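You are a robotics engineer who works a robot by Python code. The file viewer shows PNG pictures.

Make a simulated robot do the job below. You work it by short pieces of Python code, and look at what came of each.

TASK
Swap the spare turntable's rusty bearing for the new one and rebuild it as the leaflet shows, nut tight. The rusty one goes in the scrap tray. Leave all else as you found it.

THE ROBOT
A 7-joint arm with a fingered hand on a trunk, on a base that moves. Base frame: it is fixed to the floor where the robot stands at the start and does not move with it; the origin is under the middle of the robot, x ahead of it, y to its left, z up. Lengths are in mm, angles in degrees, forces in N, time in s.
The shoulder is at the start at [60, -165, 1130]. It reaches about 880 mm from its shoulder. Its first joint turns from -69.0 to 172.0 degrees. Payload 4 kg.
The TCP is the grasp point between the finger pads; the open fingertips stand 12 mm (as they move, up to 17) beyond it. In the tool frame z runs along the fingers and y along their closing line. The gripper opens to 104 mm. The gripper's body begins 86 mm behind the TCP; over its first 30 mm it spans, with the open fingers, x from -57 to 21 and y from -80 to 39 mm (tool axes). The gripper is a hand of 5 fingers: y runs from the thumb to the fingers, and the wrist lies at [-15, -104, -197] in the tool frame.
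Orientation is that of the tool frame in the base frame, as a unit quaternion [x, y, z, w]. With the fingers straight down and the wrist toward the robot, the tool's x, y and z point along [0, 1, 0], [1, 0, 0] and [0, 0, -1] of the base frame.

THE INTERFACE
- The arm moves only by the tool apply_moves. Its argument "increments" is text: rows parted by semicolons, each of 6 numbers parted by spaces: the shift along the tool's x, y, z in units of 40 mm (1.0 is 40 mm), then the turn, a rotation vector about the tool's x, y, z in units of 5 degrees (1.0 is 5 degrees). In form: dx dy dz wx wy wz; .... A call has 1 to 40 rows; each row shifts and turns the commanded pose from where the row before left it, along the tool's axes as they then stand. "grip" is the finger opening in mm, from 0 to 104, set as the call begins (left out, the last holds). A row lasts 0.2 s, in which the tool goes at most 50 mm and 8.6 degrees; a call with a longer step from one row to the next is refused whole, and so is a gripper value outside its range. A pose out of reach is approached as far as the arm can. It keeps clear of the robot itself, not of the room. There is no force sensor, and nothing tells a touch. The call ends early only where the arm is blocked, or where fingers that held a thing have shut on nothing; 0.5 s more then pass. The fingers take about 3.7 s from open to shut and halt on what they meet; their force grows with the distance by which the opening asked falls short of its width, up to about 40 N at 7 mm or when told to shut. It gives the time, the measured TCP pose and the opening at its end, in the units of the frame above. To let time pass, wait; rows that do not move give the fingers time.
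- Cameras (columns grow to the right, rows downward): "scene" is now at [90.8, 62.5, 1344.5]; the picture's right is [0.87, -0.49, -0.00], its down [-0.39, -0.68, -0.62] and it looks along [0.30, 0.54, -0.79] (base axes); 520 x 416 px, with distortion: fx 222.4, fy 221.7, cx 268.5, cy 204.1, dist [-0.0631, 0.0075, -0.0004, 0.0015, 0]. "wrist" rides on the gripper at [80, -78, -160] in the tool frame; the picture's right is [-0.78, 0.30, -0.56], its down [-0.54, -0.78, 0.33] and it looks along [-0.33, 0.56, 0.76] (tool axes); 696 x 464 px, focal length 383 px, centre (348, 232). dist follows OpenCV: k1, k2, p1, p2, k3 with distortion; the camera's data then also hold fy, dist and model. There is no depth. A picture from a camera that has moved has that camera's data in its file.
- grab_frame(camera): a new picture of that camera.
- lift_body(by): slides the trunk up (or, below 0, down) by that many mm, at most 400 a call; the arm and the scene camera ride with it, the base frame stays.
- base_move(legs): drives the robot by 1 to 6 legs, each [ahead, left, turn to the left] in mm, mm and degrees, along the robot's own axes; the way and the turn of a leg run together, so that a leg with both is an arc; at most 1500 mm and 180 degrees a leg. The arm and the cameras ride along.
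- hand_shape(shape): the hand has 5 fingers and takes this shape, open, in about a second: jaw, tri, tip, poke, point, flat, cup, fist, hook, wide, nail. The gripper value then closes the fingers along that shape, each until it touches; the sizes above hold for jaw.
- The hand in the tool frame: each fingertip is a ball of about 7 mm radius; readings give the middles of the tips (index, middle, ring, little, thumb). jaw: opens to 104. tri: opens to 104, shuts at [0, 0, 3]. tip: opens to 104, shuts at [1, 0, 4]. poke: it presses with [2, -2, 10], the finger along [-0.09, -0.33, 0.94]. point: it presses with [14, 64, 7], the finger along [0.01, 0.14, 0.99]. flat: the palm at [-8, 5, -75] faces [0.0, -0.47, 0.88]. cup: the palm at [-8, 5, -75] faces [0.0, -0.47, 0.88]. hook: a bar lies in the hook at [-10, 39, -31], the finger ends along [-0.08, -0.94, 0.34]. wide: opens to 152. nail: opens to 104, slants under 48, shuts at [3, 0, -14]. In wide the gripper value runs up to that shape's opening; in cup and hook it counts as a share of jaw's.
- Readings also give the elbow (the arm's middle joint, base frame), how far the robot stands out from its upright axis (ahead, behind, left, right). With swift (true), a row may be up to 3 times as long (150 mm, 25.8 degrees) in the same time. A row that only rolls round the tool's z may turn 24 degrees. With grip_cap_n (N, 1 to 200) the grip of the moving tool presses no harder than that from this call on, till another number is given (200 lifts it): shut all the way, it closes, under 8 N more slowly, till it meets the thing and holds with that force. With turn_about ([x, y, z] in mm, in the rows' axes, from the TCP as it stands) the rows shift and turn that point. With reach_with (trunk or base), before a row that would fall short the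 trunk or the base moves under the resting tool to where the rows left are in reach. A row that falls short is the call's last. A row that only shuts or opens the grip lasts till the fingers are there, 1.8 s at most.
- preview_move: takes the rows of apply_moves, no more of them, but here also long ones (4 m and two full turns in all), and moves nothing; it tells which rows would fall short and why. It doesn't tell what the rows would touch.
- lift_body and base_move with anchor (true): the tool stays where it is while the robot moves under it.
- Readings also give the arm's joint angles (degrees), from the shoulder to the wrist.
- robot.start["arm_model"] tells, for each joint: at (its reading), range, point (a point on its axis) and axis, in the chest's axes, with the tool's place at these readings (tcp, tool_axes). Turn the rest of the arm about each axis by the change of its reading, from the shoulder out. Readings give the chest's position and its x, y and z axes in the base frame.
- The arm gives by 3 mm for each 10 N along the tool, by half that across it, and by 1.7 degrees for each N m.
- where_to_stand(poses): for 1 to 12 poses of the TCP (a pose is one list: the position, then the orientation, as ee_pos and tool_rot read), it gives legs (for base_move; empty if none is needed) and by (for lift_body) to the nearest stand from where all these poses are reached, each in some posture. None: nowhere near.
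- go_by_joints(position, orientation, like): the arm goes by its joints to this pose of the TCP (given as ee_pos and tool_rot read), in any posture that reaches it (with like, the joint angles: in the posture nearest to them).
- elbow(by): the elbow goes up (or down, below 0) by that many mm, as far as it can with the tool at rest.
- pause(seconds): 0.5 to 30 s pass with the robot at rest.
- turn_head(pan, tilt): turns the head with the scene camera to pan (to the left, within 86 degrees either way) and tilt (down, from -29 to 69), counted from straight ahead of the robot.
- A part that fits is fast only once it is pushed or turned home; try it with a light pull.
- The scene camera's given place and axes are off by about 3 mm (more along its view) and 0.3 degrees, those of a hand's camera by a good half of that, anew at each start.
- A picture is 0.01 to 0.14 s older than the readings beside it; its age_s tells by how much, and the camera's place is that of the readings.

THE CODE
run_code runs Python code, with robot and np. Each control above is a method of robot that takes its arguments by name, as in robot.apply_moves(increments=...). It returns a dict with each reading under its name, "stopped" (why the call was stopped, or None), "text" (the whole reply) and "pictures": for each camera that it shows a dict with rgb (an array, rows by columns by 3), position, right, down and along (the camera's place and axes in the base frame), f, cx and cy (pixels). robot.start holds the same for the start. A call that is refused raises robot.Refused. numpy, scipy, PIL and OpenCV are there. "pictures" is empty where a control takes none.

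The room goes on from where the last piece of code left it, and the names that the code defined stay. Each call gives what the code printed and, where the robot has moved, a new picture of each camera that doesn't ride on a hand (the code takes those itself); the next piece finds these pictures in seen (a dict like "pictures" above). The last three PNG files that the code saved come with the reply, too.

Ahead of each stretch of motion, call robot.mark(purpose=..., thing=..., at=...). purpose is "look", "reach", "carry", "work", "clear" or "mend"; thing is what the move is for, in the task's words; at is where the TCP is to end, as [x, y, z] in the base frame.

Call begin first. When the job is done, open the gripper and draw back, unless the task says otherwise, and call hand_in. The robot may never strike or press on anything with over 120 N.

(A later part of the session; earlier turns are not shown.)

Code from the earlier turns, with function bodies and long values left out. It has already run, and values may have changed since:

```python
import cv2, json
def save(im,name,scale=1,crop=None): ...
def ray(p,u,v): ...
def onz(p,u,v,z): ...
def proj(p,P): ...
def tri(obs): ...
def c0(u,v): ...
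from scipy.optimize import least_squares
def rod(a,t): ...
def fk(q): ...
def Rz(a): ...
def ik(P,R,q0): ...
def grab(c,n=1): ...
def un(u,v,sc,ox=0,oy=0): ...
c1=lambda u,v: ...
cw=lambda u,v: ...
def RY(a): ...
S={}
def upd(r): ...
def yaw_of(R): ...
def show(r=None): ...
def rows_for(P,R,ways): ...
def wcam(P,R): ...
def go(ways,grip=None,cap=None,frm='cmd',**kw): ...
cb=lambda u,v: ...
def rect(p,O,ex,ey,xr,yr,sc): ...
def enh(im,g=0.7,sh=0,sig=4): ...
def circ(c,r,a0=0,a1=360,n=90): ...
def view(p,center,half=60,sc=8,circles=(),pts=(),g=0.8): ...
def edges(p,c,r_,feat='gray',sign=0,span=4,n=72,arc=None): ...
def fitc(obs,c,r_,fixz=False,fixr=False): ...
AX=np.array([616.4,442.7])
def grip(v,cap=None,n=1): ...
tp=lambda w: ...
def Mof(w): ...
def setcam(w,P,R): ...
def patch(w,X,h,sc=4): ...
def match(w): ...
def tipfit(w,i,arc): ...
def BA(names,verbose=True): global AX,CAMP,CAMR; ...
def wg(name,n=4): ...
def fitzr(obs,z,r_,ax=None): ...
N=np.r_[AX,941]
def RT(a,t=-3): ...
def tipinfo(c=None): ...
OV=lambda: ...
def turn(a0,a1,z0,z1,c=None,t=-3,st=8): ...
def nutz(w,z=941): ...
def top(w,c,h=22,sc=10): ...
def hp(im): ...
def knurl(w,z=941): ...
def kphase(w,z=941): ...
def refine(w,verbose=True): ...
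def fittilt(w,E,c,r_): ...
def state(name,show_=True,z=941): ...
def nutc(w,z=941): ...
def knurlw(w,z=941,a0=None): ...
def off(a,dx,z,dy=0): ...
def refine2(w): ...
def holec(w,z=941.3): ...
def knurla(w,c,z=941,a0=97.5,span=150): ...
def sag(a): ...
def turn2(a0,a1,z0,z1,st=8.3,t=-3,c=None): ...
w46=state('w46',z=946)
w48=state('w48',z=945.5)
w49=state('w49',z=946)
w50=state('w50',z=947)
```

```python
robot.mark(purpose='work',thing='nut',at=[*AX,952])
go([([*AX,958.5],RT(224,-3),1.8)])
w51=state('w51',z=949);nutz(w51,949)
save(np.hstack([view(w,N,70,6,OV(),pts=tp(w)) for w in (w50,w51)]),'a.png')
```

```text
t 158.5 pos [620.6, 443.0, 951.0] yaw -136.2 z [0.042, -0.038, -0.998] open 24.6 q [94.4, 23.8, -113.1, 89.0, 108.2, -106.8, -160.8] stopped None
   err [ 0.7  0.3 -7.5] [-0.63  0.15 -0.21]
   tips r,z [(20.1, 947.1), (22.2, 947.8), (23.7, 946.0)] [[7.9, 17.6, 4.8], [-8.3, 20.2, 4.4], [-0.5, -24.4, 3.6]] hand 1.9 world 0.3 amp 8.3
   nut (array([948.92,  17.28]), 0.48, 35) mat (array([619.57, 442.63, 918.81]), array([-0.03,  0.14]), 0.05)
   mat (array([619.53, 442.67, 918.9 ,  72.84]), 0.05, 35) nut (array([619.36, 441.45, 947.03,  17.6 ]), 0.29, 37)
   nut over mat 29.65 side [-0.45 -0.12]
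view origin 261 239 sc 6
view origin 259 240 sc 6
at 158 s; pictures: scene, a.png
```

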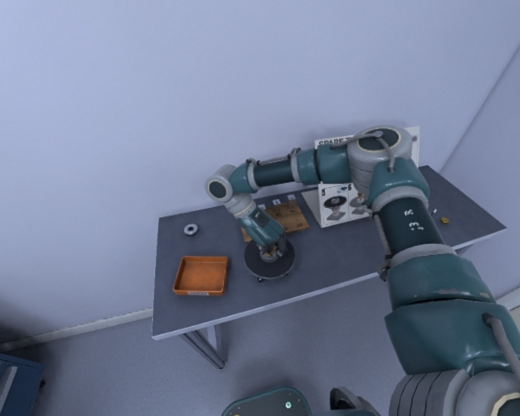

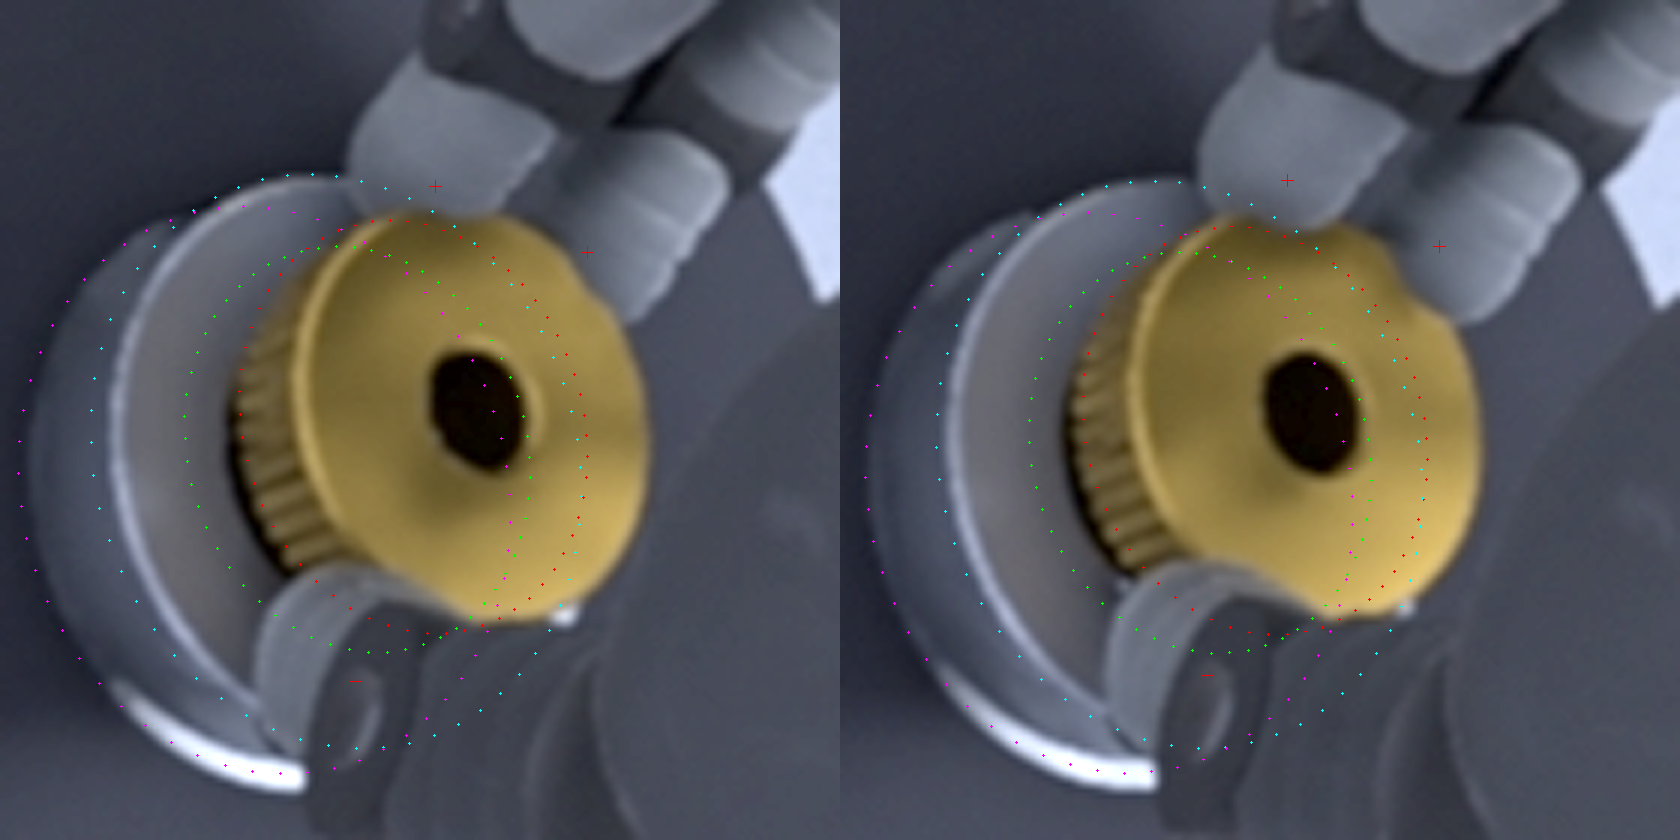

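```python
robot.mark(purpose='reach',thing='nut',at=[*AX,946])
go([([*AX,952],RT(224,-3),2.2)]+turn2(224,-70,949,946,st=8.4),grip=43)
w52=state('w52',z=946.2)
robot.mark(purpose='work',thing='nut',at=[*AX,950])
grip(0,cap=16);tipinfo()
go(turn2(-70,-40,946,947.5)+turn2(-40,20,947.5,949.5))
w53=state('w53',z=946.5);nutz(w53,946.5)
save(view(w53,N,70,7,OV(),pts=tp(w53)),'a.png')
```

```text
t 166.5 pos [618.3, 442.4, 944.8] yaw -70.3 z [0.044, 0.024, -0.999] open 42.7 q [91.4, 29.1, -110.6, 114.5, 67.3, -108.5, 156.9] stopped None
   err [-1.6 -0.3 -2.8] [-0.31 -0.07 -0.3 ]
   refined [619.73 443.1  944.98] [1.43 0.7  0.18 0.12 0.1  0.04] 10 px rms 0.07
   tips r,z [(30.0, 942.8), (29.8, 942.5), (30.3, 940.0)] [[8.9, 28.3, 3.6], [-8.7, 28.4, 3.9], [-0.1, -30.6, 3.5]] hand 5.0 world 1.8 amp 5.7
   nut (array([946.13,  17.63]), 0.04, 37) mat (array([619.66, 443.24, 917.47]), array([-0.11, -0.02]), 0.05)
t 168.0 pos [618.5, 442.3, 944.8] yaw -70.0 z [0.043, 0.022, -0.999] open 26.7 q [91.3, 29.1, -110.5, 114.5, 67.2, -108.4, 156.6] stopped None
   tips [[9.5, 19.4, 4.2], [-8.2, 20.1, 2.8], [-25.4, -7.4, -60.9], [-36.0, -6.9, -67.0], [-0.3, -24.6, 2.6]] err [-1.4 -0.4 -2.8]
   tips r,z [(20.7, 941.5), (20.3, 943.0), (25.8, 941.0)]
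t 170.9 pos [618.2, 442.0, 946.0] yaw 20.1 z [-0.028, 0.035, -0.999] open 25.8 q [101.9, 57.3, -125.2, 130.7, 35.4, -49.6, 77.5] stopped None
   err [-1.7 -0.7 -2.9] [-0.44 -0.11  0.1 ]
   tips r,z [(23.0, 942.7), (21.2, 942.9), (22.3, 942.1)] [[9.5, 19.4, 4.2], [-8.1, 19.7, 4.0], [-0.4, -22.8, 2.9]] hand 2.3 world 7.0 amp 13.6
   nut (array([943.51,  19.66]), 0.36, 37) mat (array([618.23, 442.55, 917.98]), array([0.14, 0.06]), 0.04)
   mat (array([618.19, 442.59, 917.97,  72.84]), 0.05, 36) nut (array([618.3 , 441.73, 947.34,  17.6 ]), 0.17, 37)
   nut over mat 28.24 side [ 0.23 -0.04]
view origin 266 239 sc 7
at 171 s; pictures: scene, a.png
```

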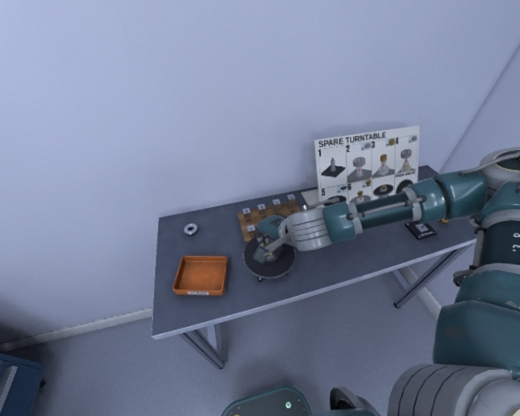

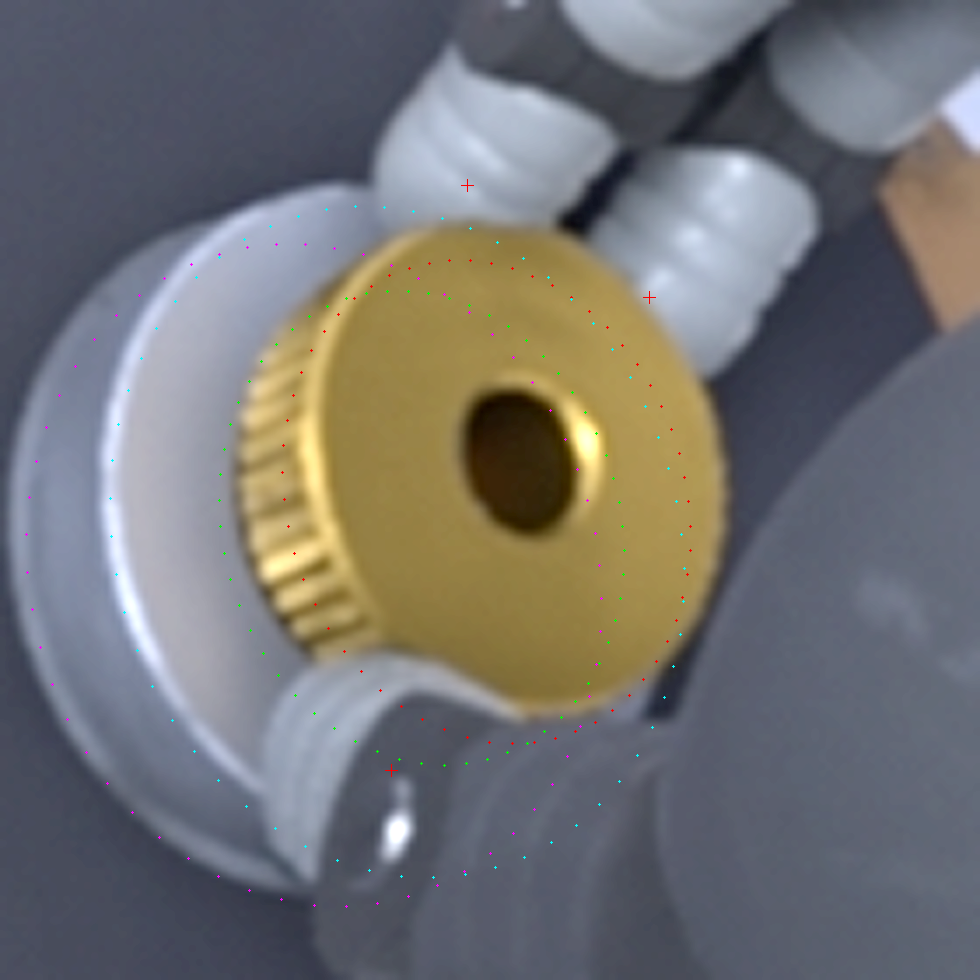

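```python
robot.mark(purpose='work',thing='nut',at=[*AX,952])
go(turn2(20,224,949.5,952.5))
w54=state('w54',z=948);nutz(w54,948)
save(np.hstack([view(w,N,70,6,OV(),pts=tp(w)) for w in (w50,w54)]),'a.png')
```

```text
t 176.6 pos [620.4, 442.7, 950.6] yaw -135.9 z [0.039, -0.037, -0.999] open 25.4 q [95.7, 23.4, -114.6, 88.9, 109.3, -105.8, -161.5] stopped None
   err [ 0.5  0.  -4.9] [-0.59  0.3   0.1 ]
   tips r,z [(22.2, 947.3), (22.1, 947.5), (24.0, 946.2)] [[9.5, 19.4, 4.2], [-9.7, 19.4, 4.2], [0.2, -24.6, 3.1]] hand 4.9 world 3.6 amp 5.8
   nut (array([951.23,  17.74]), 0.18, 37) mat (array([620.22, 441.91, 916.23]), array([0.01, 0.36]), 0.06)
   mat (array([620.09, 442.01, 916.48,  72.84]), 0.07, 35) nut (array([619.81, 443.71, 952.55,  17.6 ]), 0.1, 37)
   nut over mat 33.82 side [0.16 0.04]
view origin 261 239 sc 6
view origin 259 240 sc 6
at 177 s; pictures: scene, a.png
```

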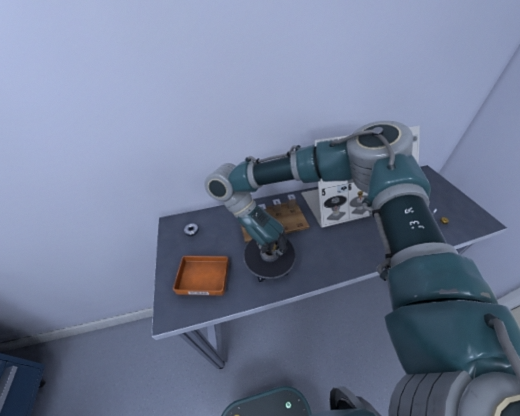

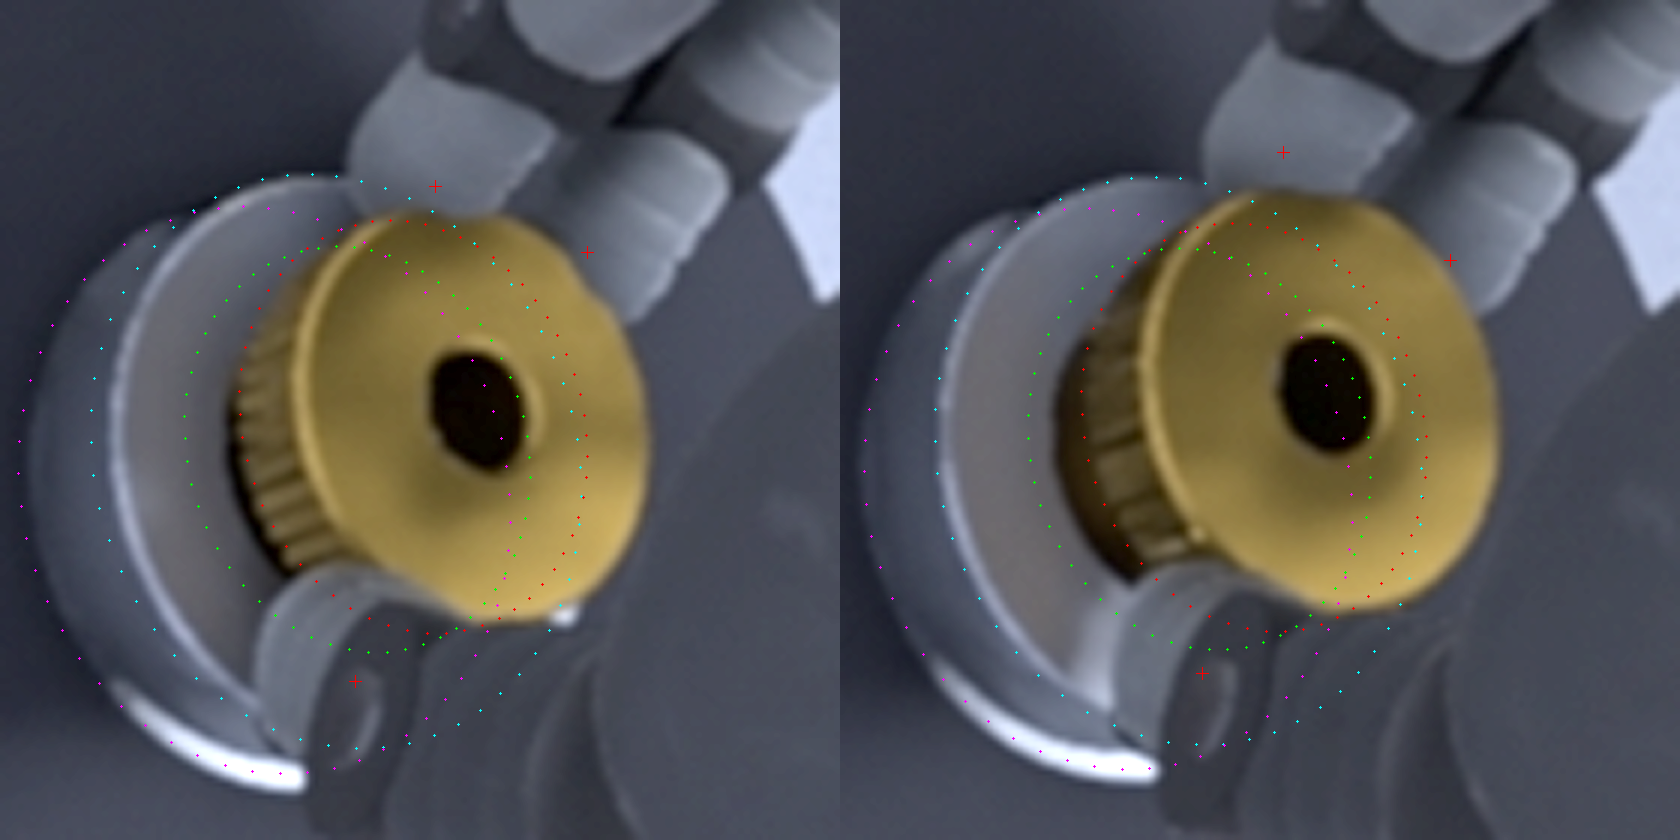

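```python
robot.mark(purpose='carry',thing='nut',at=[*AX,995])
go([([*AX,965],RT(220,-3),4,4),([*AX,1000],RT(180,-3),7,8)])
w55=wg('w55');p55=grab('scene',6)
save(view(w55,[*AX,975],90,5),'a.png')
TU=np.array([np.cos(np.radians(16.2)),np.sin(np.radians(16.2)),0]);TN=np.array([-TU[1],TU[0],0]);TO=np.array([315,245,0.])
def tab(u,n,z): return TO+u*TU+n*TN+[0,0,z]
def untab(P): P=np.r_[P[:2],0]-TO;return np.array([P@TU,P@TN])
im=enh(rect(p55,tab(0,0,852),TU,TN,(-50,950),(-50,450),1.5)).copy()
for u in range(0,901,100):
    for n in range(0,401,100): cv2.circle(im,(int((u+50)*1.5),int((450-n)*1.5)),2,(255,0,0),-1)
save(im,'b.png');print(untab(AX))
```

```text
t 177.8 pos [619.1, 444.0, 974.3] yaw 205.1 z [0.028, -0.049, -0.998] open 13.6 q [95.8, 26.1, -111.3, 85.0, 118.1, -106.4, -148.7] stopped stopped in row 5: the held thing left the tool; the commanded pose is now the measured one
   err [ -0.8   1.3 -25.7] [-0.44  0.39 25.05]
time_s: 177.8
ee_pos: [619.1, 444.0, 974.3]
tool_rot: [0.94, 0.339, 0.005, 0.028]
opening: 13.6
shape: tri
fingertips: [[7.9, 9.7, 2.8], [-9.3, 10.3, 2.6], [-24.5, -7.3, -60.9], [-35.6, -7.9, -67.4], [0.9, -6.5, -0.1]]
joint angles: [95.8, 26.1, -111.3, 85.0, 118.1, -106.4, -148.7]
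elbow: [817.6, 405.0, 1262.8]
joints allow a turn about the tool's z of: [150.0, -30.0]
trunk travel left (down, up): [-734.0, 176.0]
robot x, y, heading: [624.7, -32.1, 104.6]
stands out: [622.0, 240.0, 240.0, 378.0]
chest position: [625.4, -27.9, 1239.4]
chest axes: [[-0.2553, 0.9669, -0.0029], [-0.9669, -0.2553, 0.0023], [0.0015, 0.0034, 1.0]]
head pan, tilt: [-14.9, 45.0]
stopped in row 5: the held thing left the tool; the commanded pose is now the measured one
view origin 251 212 sc 5
[347.97 104.77]
at 178 s; pictures: scene, a.png, b.png
```

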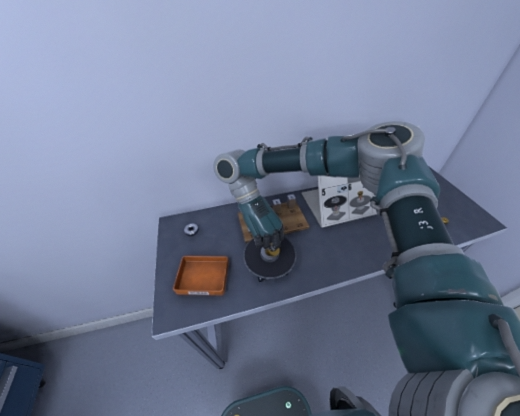

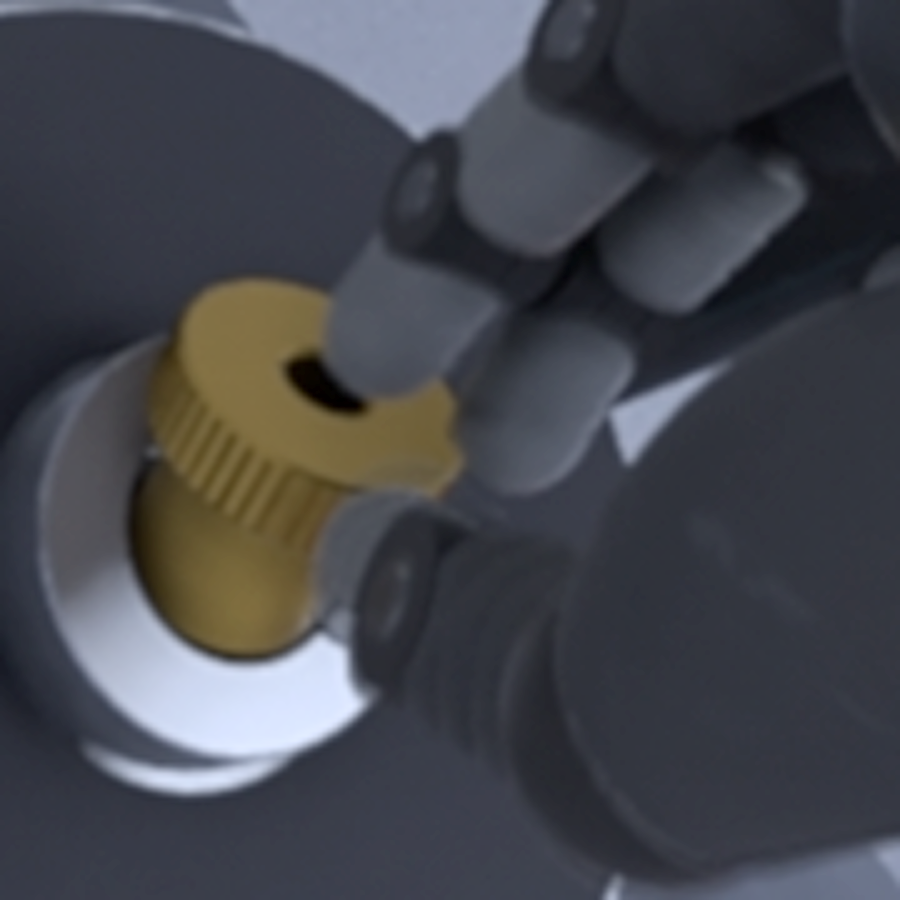

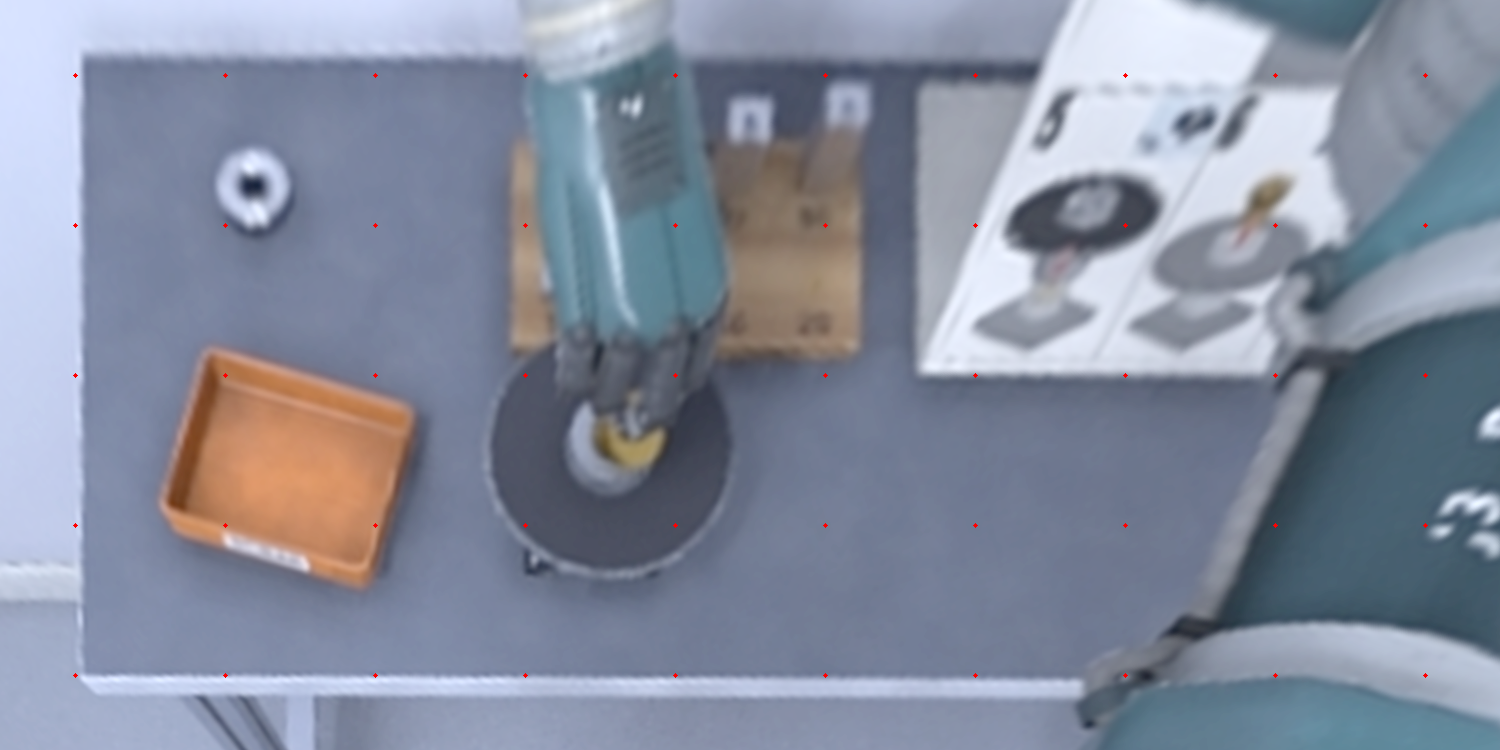

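```python
S['CP'],S['CR']=S['P'].copy(),S['R'].copy()
w56=wg('w56',3);p56=grab('scene',4)
save(np.hstack([view(w56,[*AX,960],70,6),view(w56,[*AX,960],70,6,[([*AX,930],25.3),([*AX,930.5],15)],pts=tp(w56))]),'a.png');save(view(p56,[*AX,950],35,14),'b.png')
```

```text
view origin 255 238 sc 6
view origin 255 238 sc 6
view origin 236 213 sc 14
at 178 s; pictures: a.png, b.png
```

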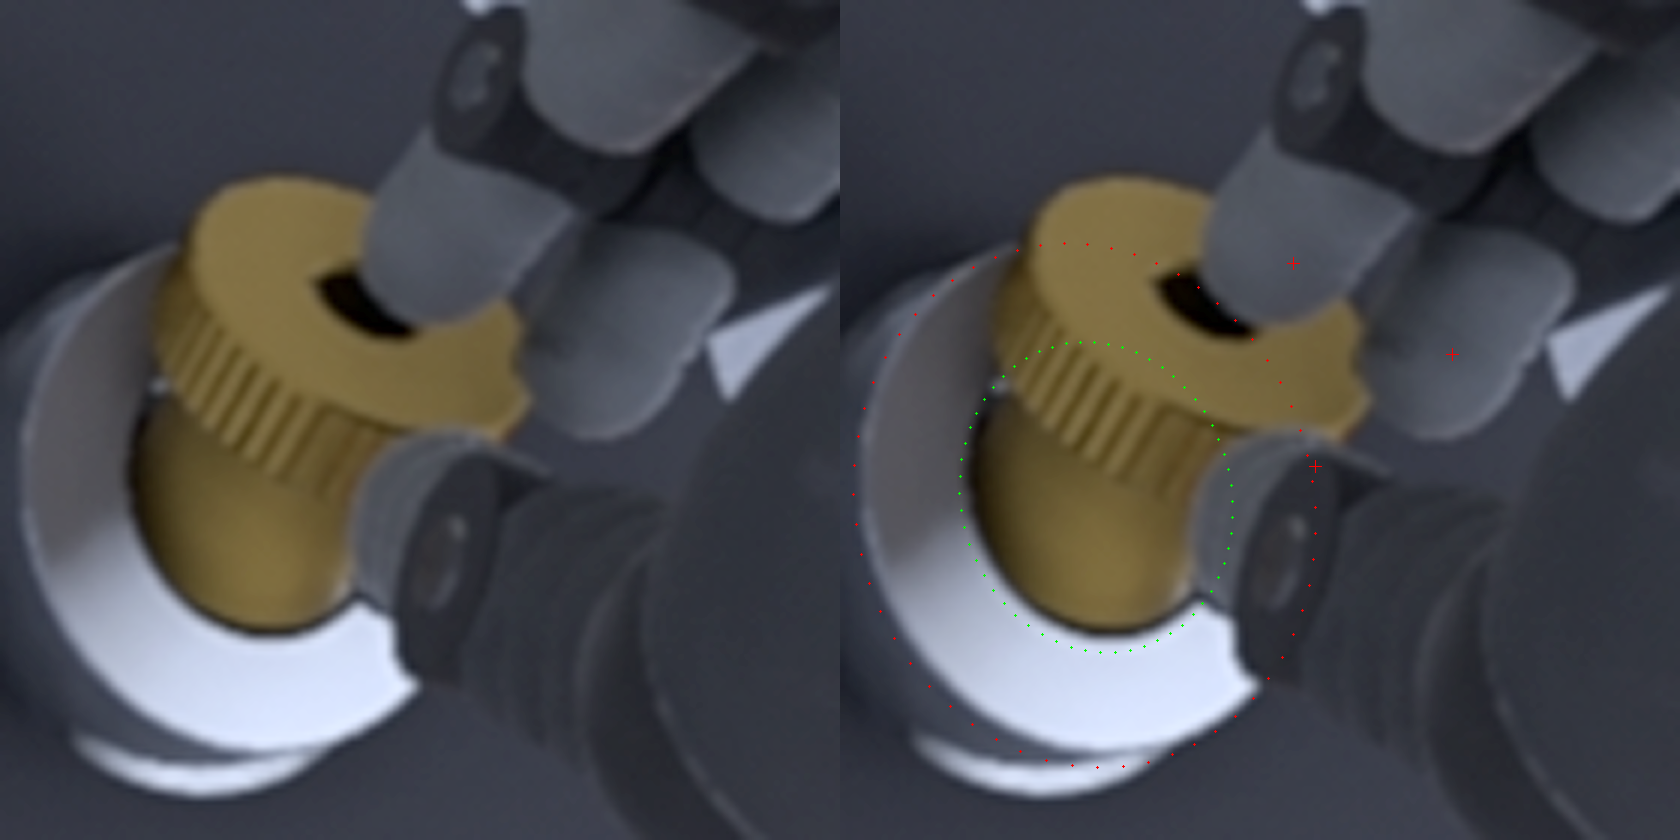

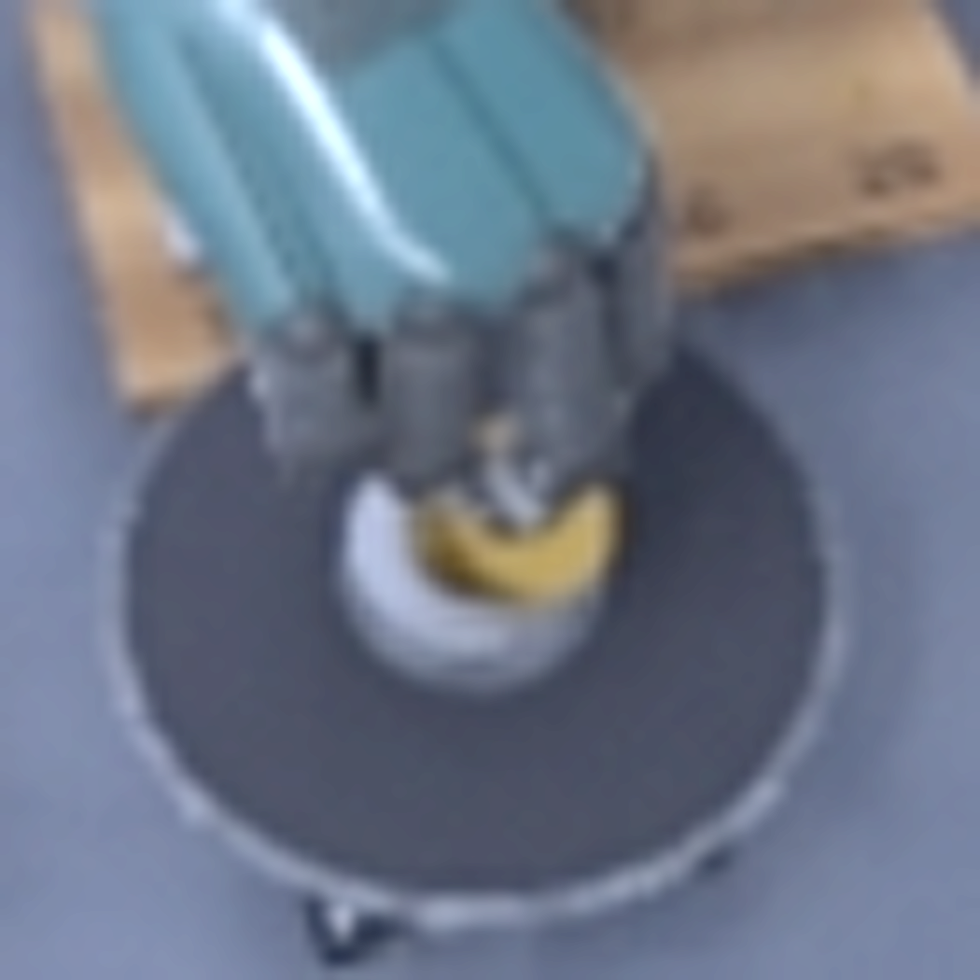

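```python
E=np.array([un(u,v,6,255,238) for u,v in [(189,245),(200,212),(230,187),(280,177),(350,188),(525,400),(490,424),(400,424),(330,405),(260,363),(207,298)]])
O=w56['position'];D=np.array([ray(w56,*q)[1] for q in E])
def f(x):
    n=np.array([x[3],x[4],1.]);Q=O+D*(((x[:3]-O)@n)/(D@n))[:,None];return np.linalg.norm(Q-x[:3],axis=1)-17.5
ty=S['R'][:,1]
z=least_squares(f,np.r_[AX+ty[:2]*10,960,ty[:2]*.4],x_scale=[1,1,1,.02,.02]);c=z.x[:3];n=np.r_[z.x[3:],1];n/=np.linalg.norm(n)
print(c,n,np.degrees(np.arccos(n[2])),z.fun.round(2));print('tool',S['R'].T@(c-S['P']),S['R'].T@n)
def circ3(c,n,r_,k=60):
    a=np.cross(n,[1,0,0]);a/=np.linalg.norm(a);b=np.cross(n,a);t=np.linspace(0,2*np.pi,k);return c+r_*(np.cos(t)[:,None]*a+np.sin(t)[:,None]*b)
def view3(p,center,half,sc,curves):
    im=view(p,center,half,sc);u,v=proj(p,center)[0];x0,y0=int(round(u-half)),int(round(v-half))
    cols=[(255,0,0),(0,255,0),(0,255,255),(255,0,255),(255,255,0),(0,0,255)]
    for i,C in enumerate(curves):
        for q in (proj(p,C)-[x0,y0]+.5)*sc-.5: cv2.circle(im,(int(q[0]),int(q[1])),1,cols[i%6],-1)
    return im
cs=[circ3(c,n,17.5),circ3(c-9*n,n,17.8),circ3(c-30*n,n,12),circ3(c-36*n,n,12)]
save(np.hstack([view3(w56,[*AX,960],70,6,cs),view3(p56,[*AX,950],30,14,cs)]),'a.png')
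print([(c-L*n-np.r_[AX,930.5]).round(1) for L in (30,36)])
```

```text
[632.43 436.54 951.41] [ 0.5  -0.22  0.84] 33.27070161704882 [ 0.02 -0.05  0.07  0.1  -0.11  0.04  0.07 -0.32  0.16  0.25 -0.25]
tool [ 5.72 12.95 23.6 ] [ 0.24  0.54 -0.81]
view origin 255 238 sc 6
view origin 241 218 sc 14
[array([-2.6,  0.4, -4.2]), array([-5.6,  1.7, -9.2])]
at 178 s; pictures: a.png
```

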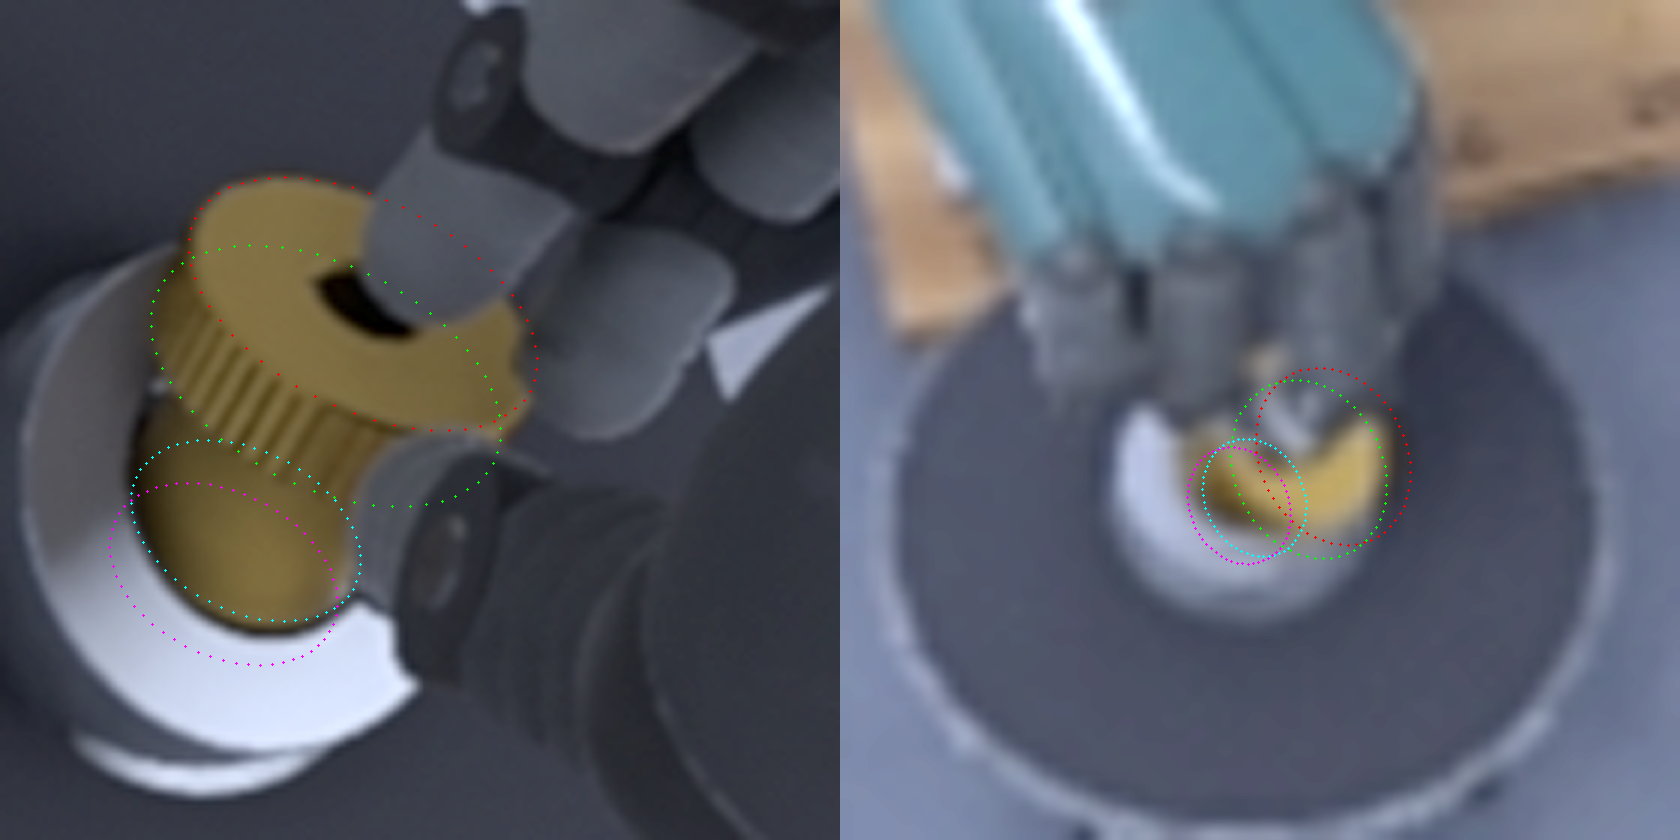

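```python
robot.mark(purpose='mend',thing='nut',at=[628,438,976])
go([([628,438,978],RT(218,0),4,5)],grip=70)
grip(70)
w57=wg('w57',4);p57=grab('scene',4)
save(np.hstack([view(w57,[*AX,950],70,6),view3(w57,[*AX,950],70,6,cs+[circ([*AX,930],25.3)])]),'a.png');save(view(p57,[*AX,950],35,14),'b.png')
```

```text
t 179.2 pos [627.8, 436.3, 978.5] yaw 218.2 z [-0.002, 0.004, -1.0] open 70.6 q [97.4, 28.3, -110.9, 93.7, 110.9, -105.9, -154.8] stopped None
   err [-0.2 -1.7  0.5] [0.21 0.1  0.22]
t 179.4 pos [627.6, 436.5, 978.5] yaw 218.2 z [0.001, 0.003, -1.0] open 71.8 q [97.4, 28.2, -111.0, 93.7, 110.9, -106.0, -154.8] stopped None
   tips [[9.4, 40.9, 4.4], [-8.8, 41.9, 3.9], [-25.2, -7.2, -56.0], [-36.0, -8.4, -62.0], [-0.3, -43.5, 2.2]] err [-0.4 -1.5  0.5]
view origin 235 260 sc 6
view origin 235 260 sc 6
view origin 236 213 sc 14
at 179 s; pictures: scene, a.png, b.png
```

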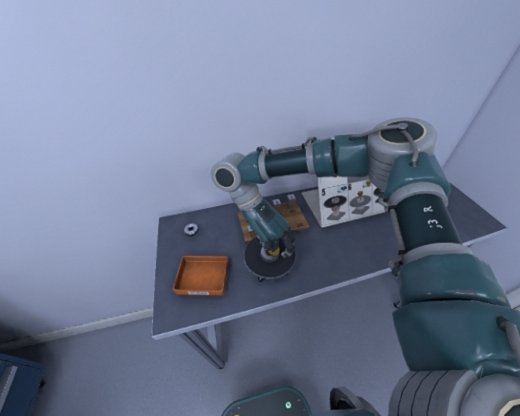

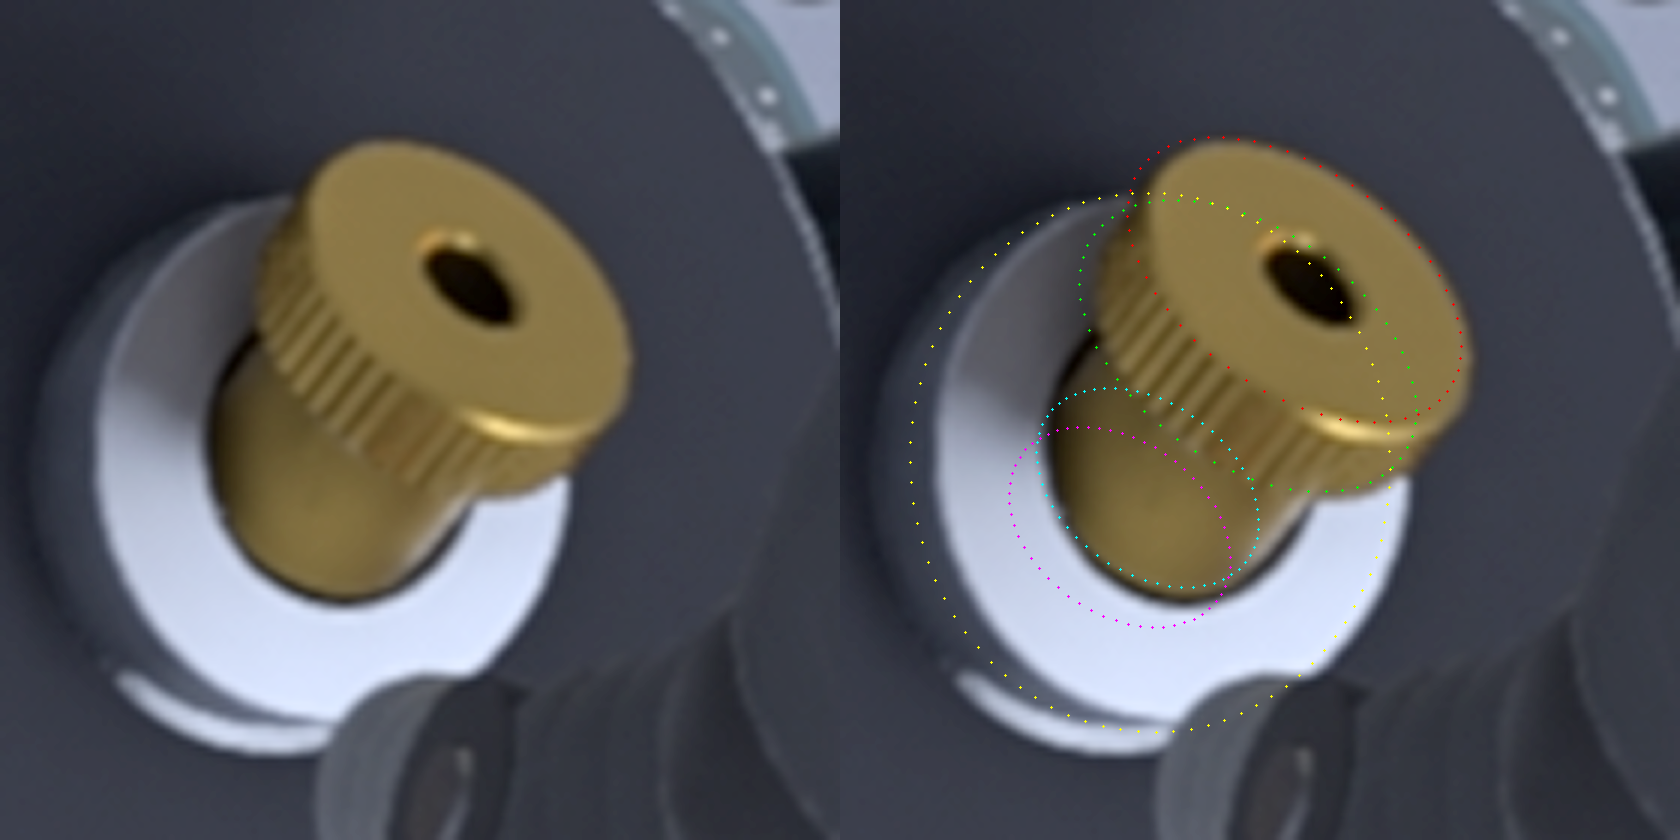

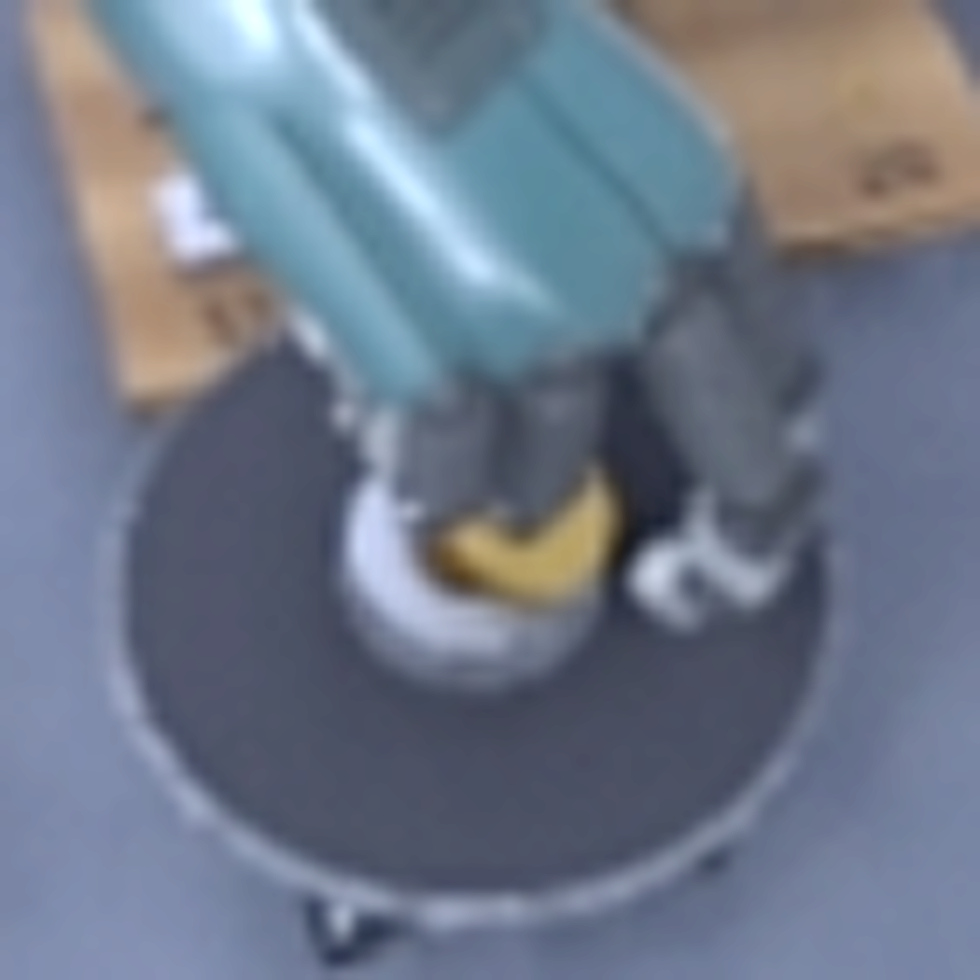

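```python
LD=np.array([np.cos(np.radians(-26)),np.sin(np.radians(-26)),0]);Rr=RT(222,0)
def fp(r_,z): return np.r_[AX,z]+LD*r_-Rr@np.array([0,41.4,4.1])+[0.4,1.0,-0.3]
robot.mark(purpose='mend',thing='nut',at=fp(24,944.5).tolist())
go([(fp(43,962),Rr,10,4),(fp(42,940.5),Rr,7),(fp(33,940.5),Rr,3),(fp(28.5,943),Rr,1.7),(fp(24,944.5),Rr,1.7)])
w58=wg('w58',4);p58=grab('scene',4)
save(view(w58,[*AX,945],70,7,OV(),pts=tp(w58)),'a.png');save(view(p58,[*AX,950],35,14),'b.png')
```

```text
t 182.9 pos [608.5, 456.8, 947.5] yaw -137.9 z [-0.004, -0.002, -1.0] open 71.8 q [94.1, 23.3, -112.0, 86.5, 107.4, -104.9, -160.9] stopped None
   err [ 1.2  0.8 -0.8] [-0.11  0.2   0.12]
view origin 285 212 sc 7
view origin 236 213 sc 14
at 183 s; pictures: scene, a.png, b.png
```

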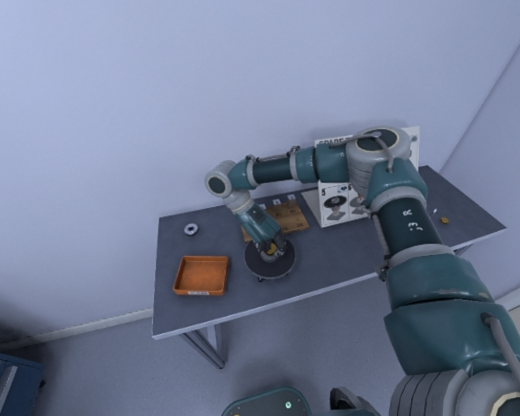

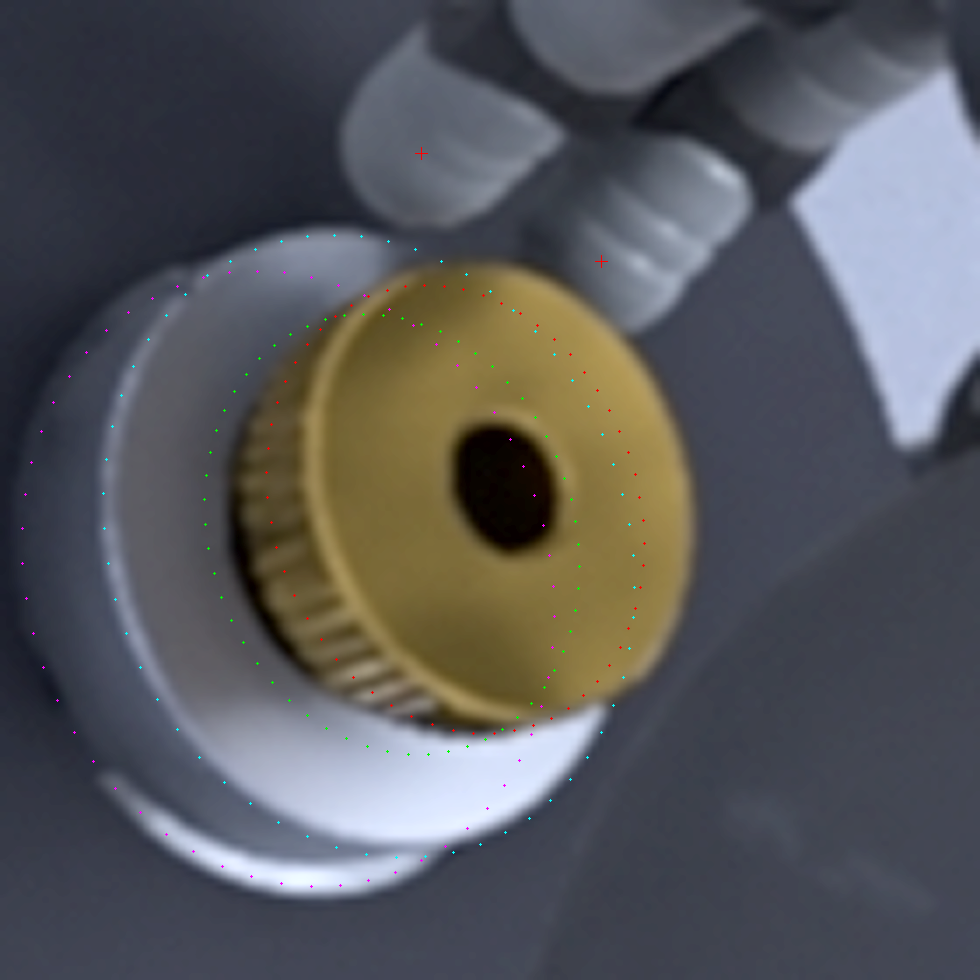

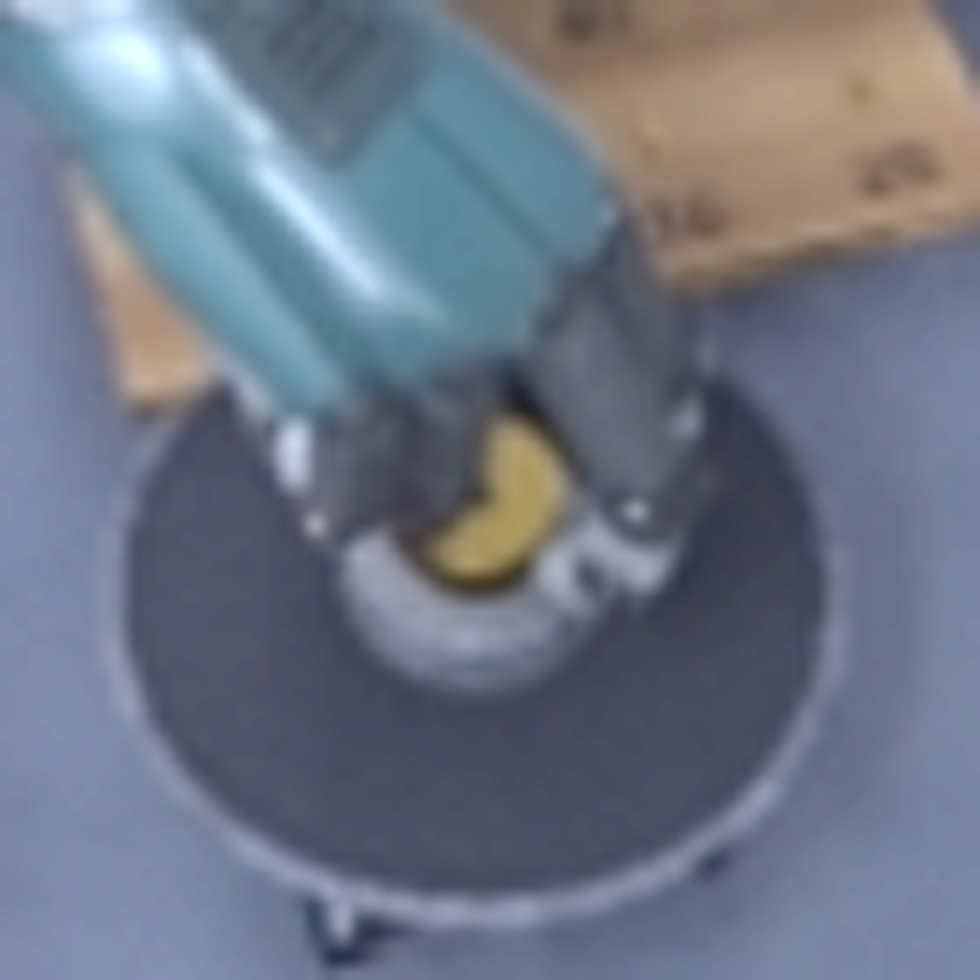

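```python
robot.mark(purpose='mend',thing='nut',at=[*AX,946.3])
S['CP']=S['CP']+[0,0,2.7]
go([([*AX,951],RT(215,0),6,5)]+turn2(215,-45,948,947,st=8.4,t=0),grip=46)
w59=state('w59',z=947.3)
save(view(w59,[*AX,945],70,7,OV(),pts=tp(w59)),'a.png')
```

```text
t 190.5 pos [619.5, 441.6, 942.1] yaw -45.2 z [-0.001, 0.004, -1.0] open 45.7 q [84.1, 38.7, -103.3, 123.8, 48.8, -104.1, 131.6] stopped None
   err [-0.4 -1.1 -4.9] [ 0.25  0.05 -0.2 ]
   refined [620.59 442.12 943.09] [ 1.09  0.52  0.99 -0.01 -0.07  0.16] 12 px rms 0.09
   tips r,z [(30.8, 939.2), (31.3, 939.8), (30.9, 940.4)] [[9.3, 29.8, 4.0], [-9.0, 29.9, 3.4], [-0.3, -30.7, 2.6]] hand 1.3 world 0.7 amp 5.5
   nut (array([947.34,  17.55]), 0.18, 37) mat (array([620.28, 442.27, 917.6 ]), array([ 0.2 , -0.05]), 0.04)
view origin 270 233 sc 7
at 190 s; pictures: scene, a.png
```

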